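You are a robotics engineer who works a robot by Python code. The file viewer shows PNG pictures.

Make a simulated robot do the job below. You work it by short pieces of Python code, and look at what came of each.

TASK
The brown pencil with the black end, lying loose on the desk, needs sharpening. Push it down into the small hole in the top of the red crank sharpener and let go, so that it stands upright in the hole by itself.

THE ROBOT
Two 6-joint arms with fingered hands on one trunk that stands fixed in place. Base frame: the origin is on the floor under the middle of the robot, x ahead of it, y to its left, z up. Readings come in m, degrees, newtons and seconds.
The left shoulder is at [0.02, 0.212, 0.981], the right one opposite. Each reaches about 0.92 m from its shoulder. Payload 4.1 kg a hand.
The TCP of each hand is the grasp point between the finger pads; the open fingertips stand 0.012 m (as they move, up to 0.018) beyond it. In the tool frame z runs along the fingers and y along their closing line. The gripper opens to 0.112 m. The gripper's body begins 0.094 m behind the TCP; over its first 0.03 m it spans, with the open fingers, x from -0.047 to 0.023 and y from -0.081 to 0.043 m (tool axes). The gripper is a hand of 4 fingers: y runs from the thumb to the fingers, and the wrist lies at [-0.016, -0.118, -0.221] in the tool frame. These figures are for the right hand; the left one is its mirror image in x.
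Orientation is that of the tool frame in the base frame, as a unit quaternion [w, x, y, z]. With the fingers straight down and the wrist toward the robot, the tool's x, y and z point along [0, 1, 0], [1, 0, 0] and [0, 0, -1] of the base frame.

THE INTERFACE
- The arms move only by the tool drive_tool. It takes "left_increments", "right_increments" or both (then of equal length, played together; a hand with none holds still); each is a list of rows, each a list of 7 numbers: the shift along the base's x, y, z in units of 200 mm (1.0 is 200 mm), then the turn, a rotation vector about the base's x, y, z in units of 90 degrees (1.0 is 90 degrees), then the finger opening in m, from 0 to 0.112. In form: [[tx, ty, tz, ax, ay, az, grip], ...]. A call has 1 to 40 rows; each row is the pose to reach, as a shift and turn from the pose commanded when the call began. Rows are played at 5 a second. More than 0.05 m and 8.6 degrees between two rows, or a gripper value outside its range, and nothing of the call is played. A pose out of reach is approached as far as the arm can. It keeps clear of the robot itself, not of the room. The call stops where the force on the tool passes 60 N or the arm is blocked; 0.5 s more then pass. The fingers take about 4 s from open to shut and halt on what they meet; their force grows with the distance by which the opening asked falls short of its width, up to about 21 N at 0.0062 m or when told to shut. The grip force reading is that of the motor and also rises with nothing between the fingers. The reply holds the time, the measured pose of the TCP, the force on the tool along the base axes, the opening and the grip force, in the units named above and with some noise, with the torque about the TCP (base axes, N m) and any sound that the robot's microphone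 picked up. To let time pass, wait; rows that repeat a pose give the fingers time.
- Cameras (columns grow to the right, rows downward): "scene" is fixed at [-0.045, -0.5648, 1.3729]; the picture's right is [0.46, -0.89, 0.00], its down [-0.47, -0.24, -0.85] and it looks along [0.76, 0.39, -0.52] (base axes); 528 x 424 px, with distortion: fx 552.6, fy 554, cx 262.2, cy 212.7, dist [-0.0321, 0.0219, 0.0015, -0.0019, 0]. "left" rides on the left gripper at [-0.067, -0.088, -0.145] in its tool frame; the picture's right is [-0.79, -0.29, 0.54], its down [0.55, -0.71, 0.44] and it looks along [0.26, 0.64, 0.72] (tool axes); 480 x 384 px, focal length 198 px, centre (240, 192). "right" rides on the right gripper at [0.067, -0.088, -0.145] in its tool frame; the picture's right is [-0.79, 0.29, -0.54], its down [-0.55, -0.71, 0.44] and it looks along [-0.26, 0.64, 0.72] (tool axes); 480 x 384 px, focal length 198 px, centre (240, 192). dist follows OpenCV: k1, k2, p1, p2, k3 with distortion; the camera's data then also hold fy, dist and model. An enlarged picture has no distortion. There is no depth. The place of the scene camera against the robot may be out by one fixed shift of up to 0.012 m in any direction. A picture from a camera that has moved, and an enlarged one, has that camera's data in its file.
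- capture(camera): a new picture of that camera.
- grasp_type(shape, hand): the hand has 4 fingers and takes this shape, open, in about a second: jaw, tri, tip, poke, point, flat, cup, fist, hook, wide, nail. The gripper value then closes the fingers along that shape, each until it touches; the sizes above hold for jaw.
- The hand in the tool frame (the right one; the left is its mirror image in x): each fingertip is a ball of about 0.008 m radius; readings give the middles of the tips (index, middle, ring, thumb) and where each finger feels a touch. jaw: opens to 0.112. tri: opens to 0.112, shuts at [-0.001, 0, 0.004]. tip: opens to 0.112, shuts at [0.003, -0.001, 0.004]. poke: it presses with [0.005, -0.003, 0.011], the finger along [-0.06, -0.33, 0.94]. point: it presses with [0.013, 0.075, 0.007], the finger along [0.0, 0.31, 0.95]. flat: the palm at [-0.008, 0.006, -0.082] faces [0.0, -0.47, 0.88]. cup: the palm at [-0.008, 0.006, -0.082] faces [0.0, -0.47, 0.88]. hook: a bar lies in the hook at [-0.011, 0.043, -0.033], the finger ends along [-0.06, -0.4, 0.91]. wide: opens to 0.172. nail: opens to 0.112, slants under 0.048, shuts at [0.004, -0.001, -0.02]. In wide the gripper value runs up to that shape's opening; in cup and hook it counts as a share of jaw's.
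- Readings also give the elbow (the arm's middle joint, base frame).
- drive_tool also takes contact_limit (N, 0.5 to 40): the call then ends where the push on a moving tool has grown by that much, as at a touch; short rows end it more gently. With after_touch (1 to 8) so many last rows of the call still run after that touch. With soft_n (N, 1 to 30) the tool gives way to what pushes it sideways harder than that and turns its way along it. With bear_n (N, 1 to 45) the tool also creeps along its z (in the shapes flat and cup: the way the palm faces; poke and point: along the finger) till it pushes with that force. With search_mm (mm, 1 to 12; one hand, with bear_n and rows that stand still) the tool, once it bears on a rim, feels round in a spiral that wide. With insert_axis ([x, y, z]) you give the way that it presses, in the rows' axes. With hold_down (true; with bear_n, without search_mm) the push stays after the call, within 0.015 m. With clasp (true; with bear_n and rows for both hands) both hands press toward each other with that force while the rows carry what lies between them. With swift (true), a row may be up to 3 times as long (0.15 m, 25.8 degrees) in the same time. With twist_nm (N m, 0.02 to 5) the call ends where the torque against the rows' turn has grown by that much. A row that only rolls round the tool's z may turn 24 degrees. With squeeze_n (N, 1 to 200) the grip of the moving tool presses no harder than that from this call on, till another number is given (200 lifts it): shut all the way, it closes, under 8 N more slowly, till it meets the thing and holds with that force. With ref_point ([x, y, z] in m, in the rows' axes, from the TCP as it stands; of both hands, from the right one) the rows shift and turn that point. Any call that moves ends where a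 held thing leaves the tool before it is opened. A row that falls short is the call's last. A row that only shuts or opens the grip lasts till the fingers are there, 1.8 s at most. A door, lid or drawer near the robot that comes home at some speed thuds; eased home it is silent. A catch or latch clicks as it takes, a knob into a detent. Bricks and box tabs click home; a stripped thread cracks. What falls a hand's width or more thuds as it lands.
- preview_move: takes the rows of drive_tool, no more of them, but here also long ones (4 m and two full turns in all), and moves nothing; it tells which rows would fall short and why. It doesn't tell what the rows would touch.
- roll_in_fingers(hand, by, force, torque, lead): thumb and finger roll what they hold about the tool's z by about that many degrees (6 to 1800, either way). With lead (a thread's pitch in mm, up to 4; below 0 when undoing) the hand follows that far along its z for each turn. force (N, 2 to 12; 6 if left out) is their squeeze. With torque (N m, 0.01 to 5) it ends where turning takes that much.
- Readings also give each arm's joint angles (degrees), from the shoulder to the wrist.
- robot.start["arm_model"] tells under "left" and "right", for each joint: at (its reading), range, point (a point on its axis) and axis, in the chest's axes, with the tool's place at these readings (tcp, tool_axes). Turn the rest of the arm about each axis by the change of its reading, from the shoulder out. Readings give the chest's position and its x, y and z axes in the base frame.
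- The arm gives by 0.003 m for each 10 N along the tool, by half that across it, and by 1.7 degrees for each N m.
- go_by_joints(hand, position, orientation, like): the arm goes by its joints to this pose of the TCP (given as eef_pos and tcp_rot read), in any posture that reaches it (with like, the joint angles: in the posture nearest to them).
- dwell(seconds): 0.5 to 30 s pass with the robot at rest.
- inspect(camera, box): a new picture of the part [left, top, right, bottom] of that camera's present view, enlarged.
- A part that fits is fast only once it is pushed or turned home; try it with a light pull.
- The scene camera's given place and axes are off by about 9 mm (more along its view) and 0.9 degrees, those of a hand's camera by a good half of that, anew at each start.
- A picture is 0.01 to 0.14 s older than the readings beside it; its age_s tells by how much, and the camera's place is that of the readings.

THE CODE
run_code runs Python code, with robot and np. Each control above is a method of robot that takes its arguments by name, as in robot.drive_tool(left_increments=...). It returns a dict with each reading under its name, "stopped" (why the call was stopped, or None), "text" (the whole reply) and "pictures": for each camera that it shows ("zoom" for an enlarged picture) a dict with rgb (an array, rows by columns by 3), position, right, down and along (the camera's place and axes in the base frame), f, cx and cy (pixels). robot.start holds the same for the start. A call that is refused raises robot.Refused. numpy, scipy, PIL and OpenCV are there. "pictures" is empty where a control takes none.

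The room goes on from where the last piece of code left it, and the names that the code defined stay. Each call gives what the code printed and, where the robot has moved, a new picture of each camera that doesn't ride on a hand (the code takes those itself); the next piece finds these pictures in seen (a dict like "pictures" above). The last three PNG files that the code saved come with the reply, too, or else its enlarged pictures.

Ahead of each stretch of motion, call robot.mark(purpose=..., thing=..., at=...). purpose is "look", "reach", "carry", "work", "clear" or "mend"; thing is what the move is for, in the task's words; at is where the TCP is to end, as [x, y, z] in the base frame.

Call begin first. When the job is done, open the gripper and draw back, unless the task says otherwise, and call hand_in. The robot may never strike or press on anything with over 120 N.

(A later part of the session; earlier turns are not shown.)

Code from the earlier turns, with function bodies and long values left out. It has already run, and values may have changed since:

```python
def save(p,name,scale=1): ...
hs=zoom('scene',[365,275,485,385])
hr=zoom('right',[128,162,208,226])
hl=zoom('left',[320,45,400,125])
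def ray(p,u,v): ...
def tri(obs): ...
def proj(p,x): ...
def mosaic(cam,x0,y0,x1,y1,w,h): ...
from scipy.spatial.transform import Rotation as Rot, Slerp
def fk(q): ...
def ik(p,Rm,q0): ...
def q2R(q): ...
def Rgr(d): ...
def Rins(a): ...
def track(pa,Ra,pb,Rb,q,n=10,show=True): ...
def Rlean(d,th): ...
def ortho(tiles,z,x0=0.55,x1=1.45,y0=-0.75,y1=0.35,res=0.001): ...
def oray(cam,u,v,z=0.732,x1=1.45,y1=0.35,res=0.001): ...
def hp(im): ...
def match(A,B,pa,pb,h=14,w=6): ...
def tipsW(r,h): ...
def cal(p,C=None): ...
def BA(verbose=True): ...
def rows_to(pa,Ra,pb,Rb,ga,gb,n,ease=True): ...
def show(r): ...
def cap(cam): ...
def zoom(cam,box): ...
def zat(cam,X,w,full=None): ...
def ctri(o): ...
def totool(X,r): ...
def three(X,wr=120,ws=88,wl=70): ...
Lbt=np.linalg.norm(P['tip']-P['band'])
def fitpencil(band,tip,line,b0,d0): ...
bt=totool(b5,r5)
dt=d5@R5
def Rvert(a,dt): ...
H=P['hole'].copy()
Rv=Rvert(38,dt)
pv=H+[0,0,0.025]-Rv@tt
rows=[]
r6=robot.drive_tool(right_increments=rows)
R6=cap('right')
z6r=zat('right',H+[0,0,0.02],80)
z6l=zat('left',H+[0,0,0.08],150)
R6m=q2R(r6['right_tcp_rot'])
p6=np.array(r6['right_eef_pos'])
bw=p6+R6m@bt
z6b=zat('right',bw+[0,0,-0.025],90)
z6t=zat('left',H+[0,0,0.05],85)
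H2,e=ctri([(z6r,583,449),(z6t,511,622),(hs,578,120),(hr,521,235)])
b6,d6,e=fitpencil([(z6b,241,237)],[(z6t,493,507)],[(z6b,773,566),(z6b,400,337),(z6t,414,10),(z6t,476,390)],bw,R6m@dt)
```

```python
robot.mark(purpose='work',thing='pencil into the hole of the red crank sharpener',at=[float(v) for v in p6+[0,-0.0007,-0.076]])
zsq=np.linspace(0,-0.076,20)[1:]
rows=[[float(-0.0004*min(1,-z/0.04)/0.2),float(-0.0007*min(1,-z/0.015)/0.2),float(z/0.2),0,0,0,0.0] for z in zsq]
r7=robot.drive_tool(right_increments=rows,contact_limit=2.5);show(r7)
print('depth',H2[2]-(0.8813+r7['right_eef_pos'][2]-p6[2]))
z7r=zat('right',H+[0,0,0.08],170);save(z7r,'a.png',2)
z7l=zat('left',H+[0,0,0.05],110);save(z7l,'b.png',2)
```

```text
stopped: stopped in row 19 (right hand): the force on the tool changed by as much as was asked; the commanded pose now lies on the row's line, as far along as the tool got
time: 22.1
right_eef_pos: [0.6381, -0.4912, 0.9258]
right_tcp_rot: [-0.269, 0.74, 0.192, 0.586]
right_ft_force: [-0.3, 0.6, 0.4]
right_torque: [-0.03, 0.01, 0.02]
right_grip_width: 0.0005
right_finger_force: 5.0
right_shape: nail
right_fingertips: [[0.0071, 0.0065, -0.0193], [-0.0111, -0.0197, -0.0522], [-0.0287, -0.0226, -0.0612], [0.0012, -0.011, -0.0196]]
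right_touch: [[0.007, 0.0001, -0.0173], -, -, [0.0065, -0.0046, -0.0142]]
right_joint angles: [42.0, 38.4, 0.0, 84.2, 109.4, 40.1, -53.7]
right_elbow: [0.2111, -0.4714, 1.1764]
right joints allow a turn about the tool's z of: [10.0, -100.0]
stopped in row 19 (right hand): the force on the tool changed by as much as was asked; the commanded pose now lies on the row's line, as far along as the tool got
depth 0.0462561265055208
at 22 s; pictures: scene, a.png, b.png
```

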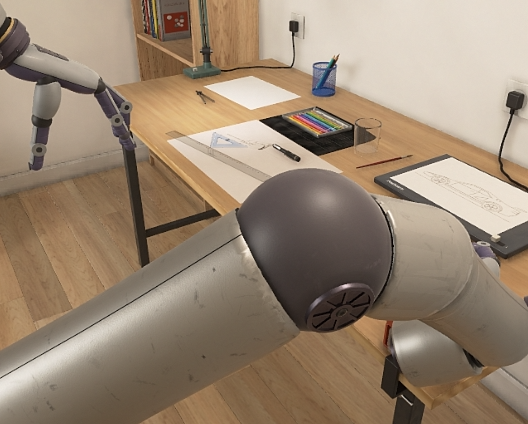

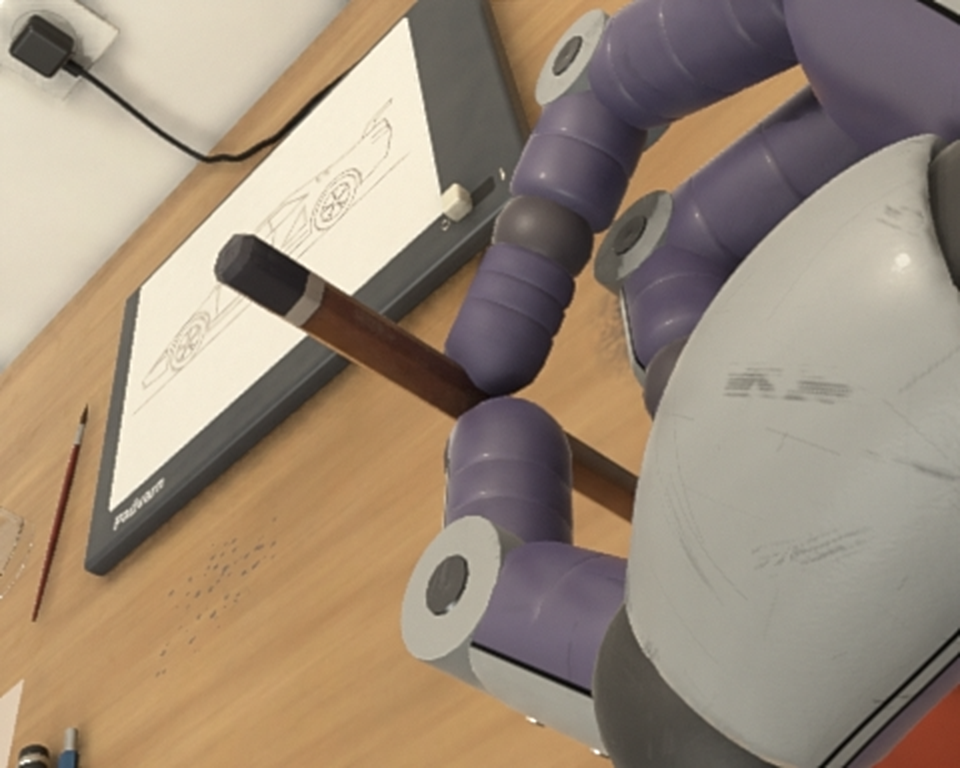

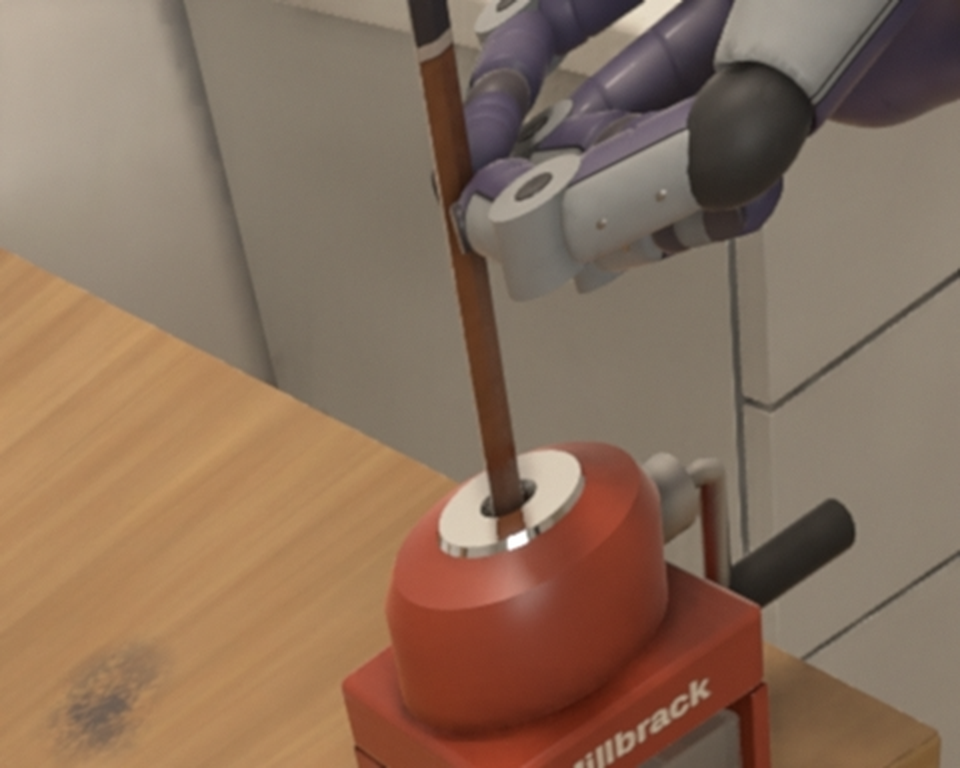

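```python
R7=q2R(r7['right_tcp_rot']);p7=np.array(r7['right_eef_pos'])
z7b=zat('right',p7+R7@bt+[0,0,-0.025],90);save(z7b,'a.png',2)
print(z7b['cx'],z7b['cy'],z6b['cx'],z6b['cy'])
b7,d7,e=fitpencil([(z7r,303,299),(z7l,435,43)],[],[(z7r,605,478),(z7l,505,490)],p7,d6)
print(b7,d7,e.round(1),'tip',b7+d7*Lbt,'depth',H2[2]-(b7+d7*Lbt)[2],totool(b7,r7),totool(b6,r6))
```

```text
192.0 80.0 202.7 69.3
[ 0.6256 -0.4972  0.9677] [-0.0013 -0.0033 -1.    ] [ 0.   0.   0.3  0.1 -0.2 -0.2  0.1  0.   0. ] tip [ 0.6254 -0.4977  0.8132] depth 0.04171964873760248 [ 0.0379 -0.0101 -0.0204] [ 0.0339 -0.0062 -0.0197]
at 22 s; pictures: a.png
```

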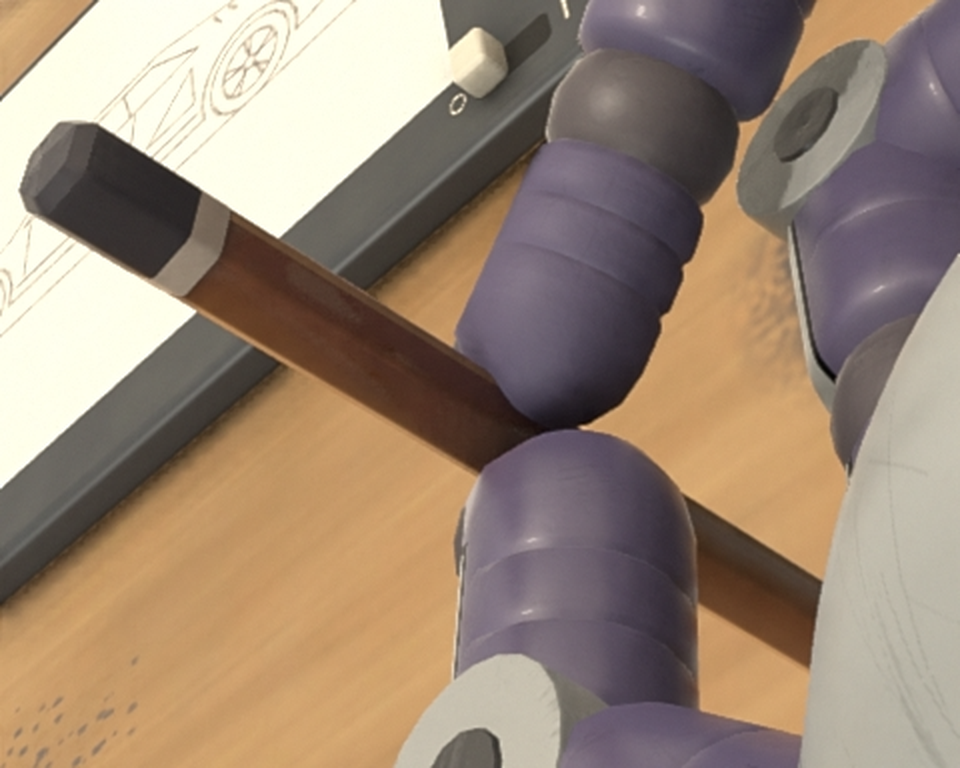

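```python
print('box top corner',ctri([(hs,259*2,254*2),(hr,246*2,303*2),(hl,327*2,118*2)]))
print('box top corner',ctri([(hs,121*2,141*2),(hr,77*2,192*2),(hl,185*2,215*2)]))
print(R7)
back=-R7[:,2].copy();back[2]=0;back/=np.linalg.norm(back)
pe=p7+back*0.085+[0,0,0.06]
print(pe,ik(pe,R7,r7['right_joint angles']))
```

```text
box top corner (array([ 0.5696, -0.5081,  0.8088]), [np.float64(0.0007203320646847259), np.float64(0.0006194002139523591), np.float64(0.0003762987526199258)])
box top corner (array([ 0.6074, -0.4459,  0.8098]), [np.float64(0.0010405155561316855), np.float64(0.0009503679648149519), np.float64(0.0006364255518183622)])
[[ 0.2396  0.5993  0.7638]
 [-0.0311 -0.7816  0.623 ]
 [ 0.9704 -0.1731 -0.1687]]
[ 0.5722 -0.5449  0.9858] (array([ 48.3353,  28.6692,   0.    ,  84.5891,  94.7108,  43.6278, -38.1348]), np.float64(5.206427324629531e-13))
at 22 s; pictures: none, as the robot has not moved
```

```python
pe=p7+back*0.10+[0,0,0.07]
robot.mark(purpose='clear',thing='brown pencil standing in the sharpener',at=[float(v) for v in pe])
rows=[[0,0,0,0,0,0,0.03]]
N=12
for i in range(1,N+1):
    t=i/N;s=t*t*(3-2*t)
    dp=back*0.10*s+np.array([0,0,0.07])*s*s
    rows.append([float(v) for v in [*(dp/0.2),0,0,0,0.03+0.082*t]])
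rows[-1][6]=0.112
r8=robot.drive_tool(right_increments=rows);show(r8)
R8=cap('right');save(R8,'a.png',2)
z8l=zat('left',H+[0,0,0.05],130);save(z8l,'b.png',2)
z8r=zat('right',H+[0,0,0.055],130);save(z8r,'c.png',2)
```

```text
stopped: None
time: 26.2
right_eef_pos: [0.5602, -0.5547, 0.9961]
right_tcp_rot: [-0.269, 0.74, 0.192, 0.586]
right_ft_force: [0.1, -0.4, -0.7]
right_torque: [0.0, -0.01, 0.01]
right_grip_width: 0.1113
right_finger_force: 0.0
right_shape: nail
right_fingertips: [[0.0118, 0.0616, 0.0042], [-0.0101, -0.0152, -0.0349], [-0.0269, -0.0209, -0.0451], [0.0004, -0.0647, 0.0023]]
right_joint angles: [49.7, 27.2, 0.0, 84.6, 92.8, 44.7, -36.1]
right_elbow: [0.1504, -0.4637, 1.2247]
right joints allow a turn about the tool's z of: [100.0, -110.0]
at 26 s; pictures: scene, a.png, b.png, c.png
```

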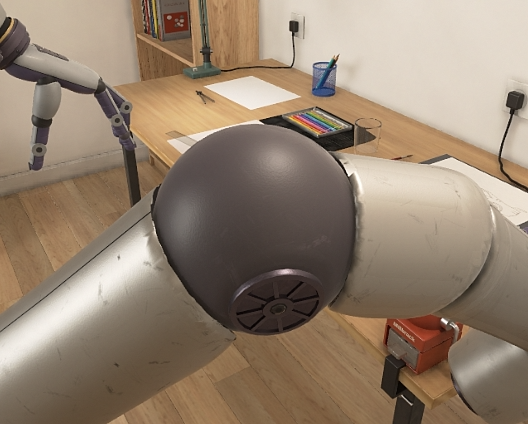

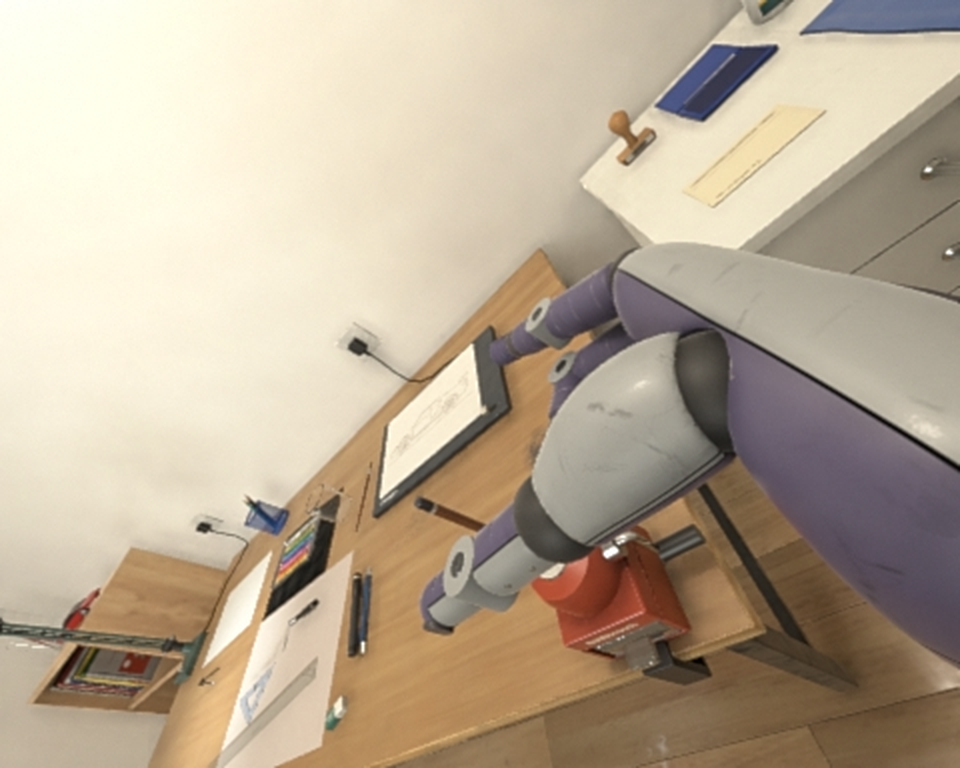

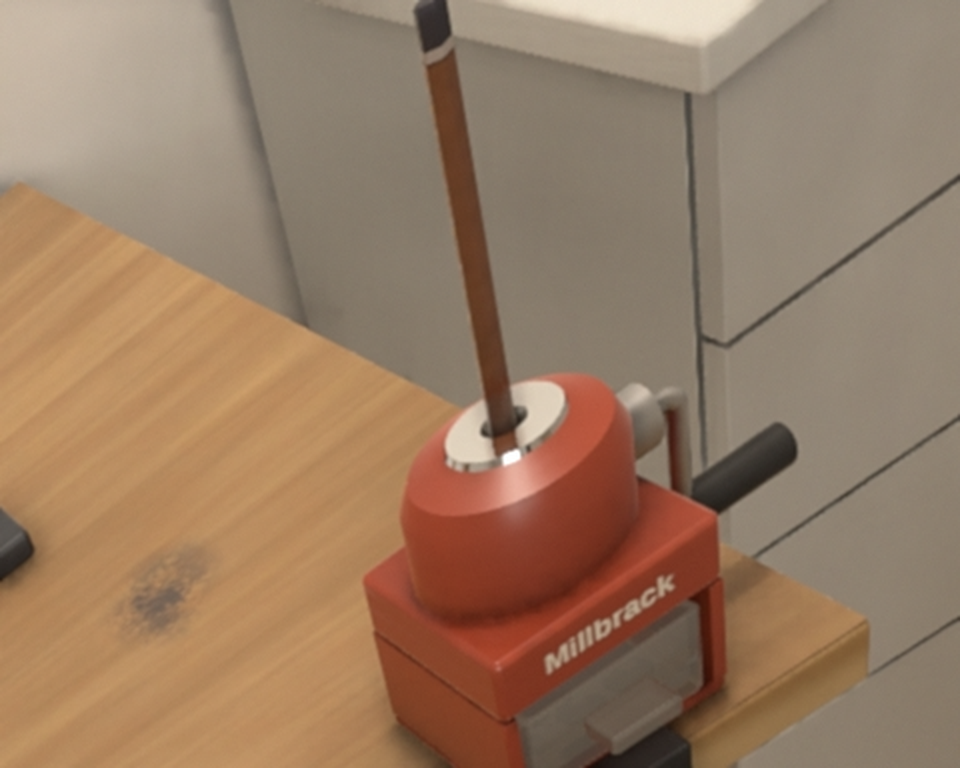

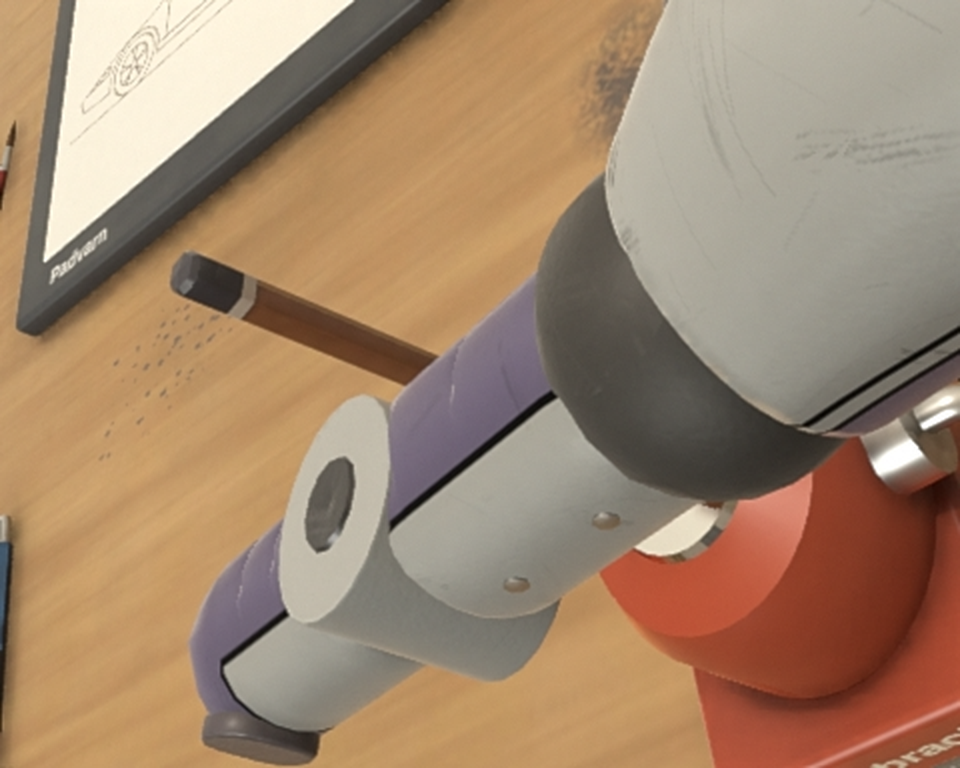

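```python
b8,e=ctri([(z8l,438,47),(z8r,241,297)]);v=b8-H2
print(b8,np.array(e),'tilt',np.degrees(np.arctan2(np.linalg.norm(v[:2]),v[2])),'depth',Lbt-np.linalg.norm(v))
print('tip distances',np.linalg.norm(tipsW(r8,'right')-b8,axis=1))
```

```text
[ 0.6263 -0.4967  0.9656] [0.0005 0.0005] tilt 1.4955149426432672 depth 0.04376209968049938
tip distances [0.1108 0.1277 0.1389 0.1113]
at 26 s; pictures: none, as the robot has not moved
```

Request:
hand_in()

```text
Handed in.
```

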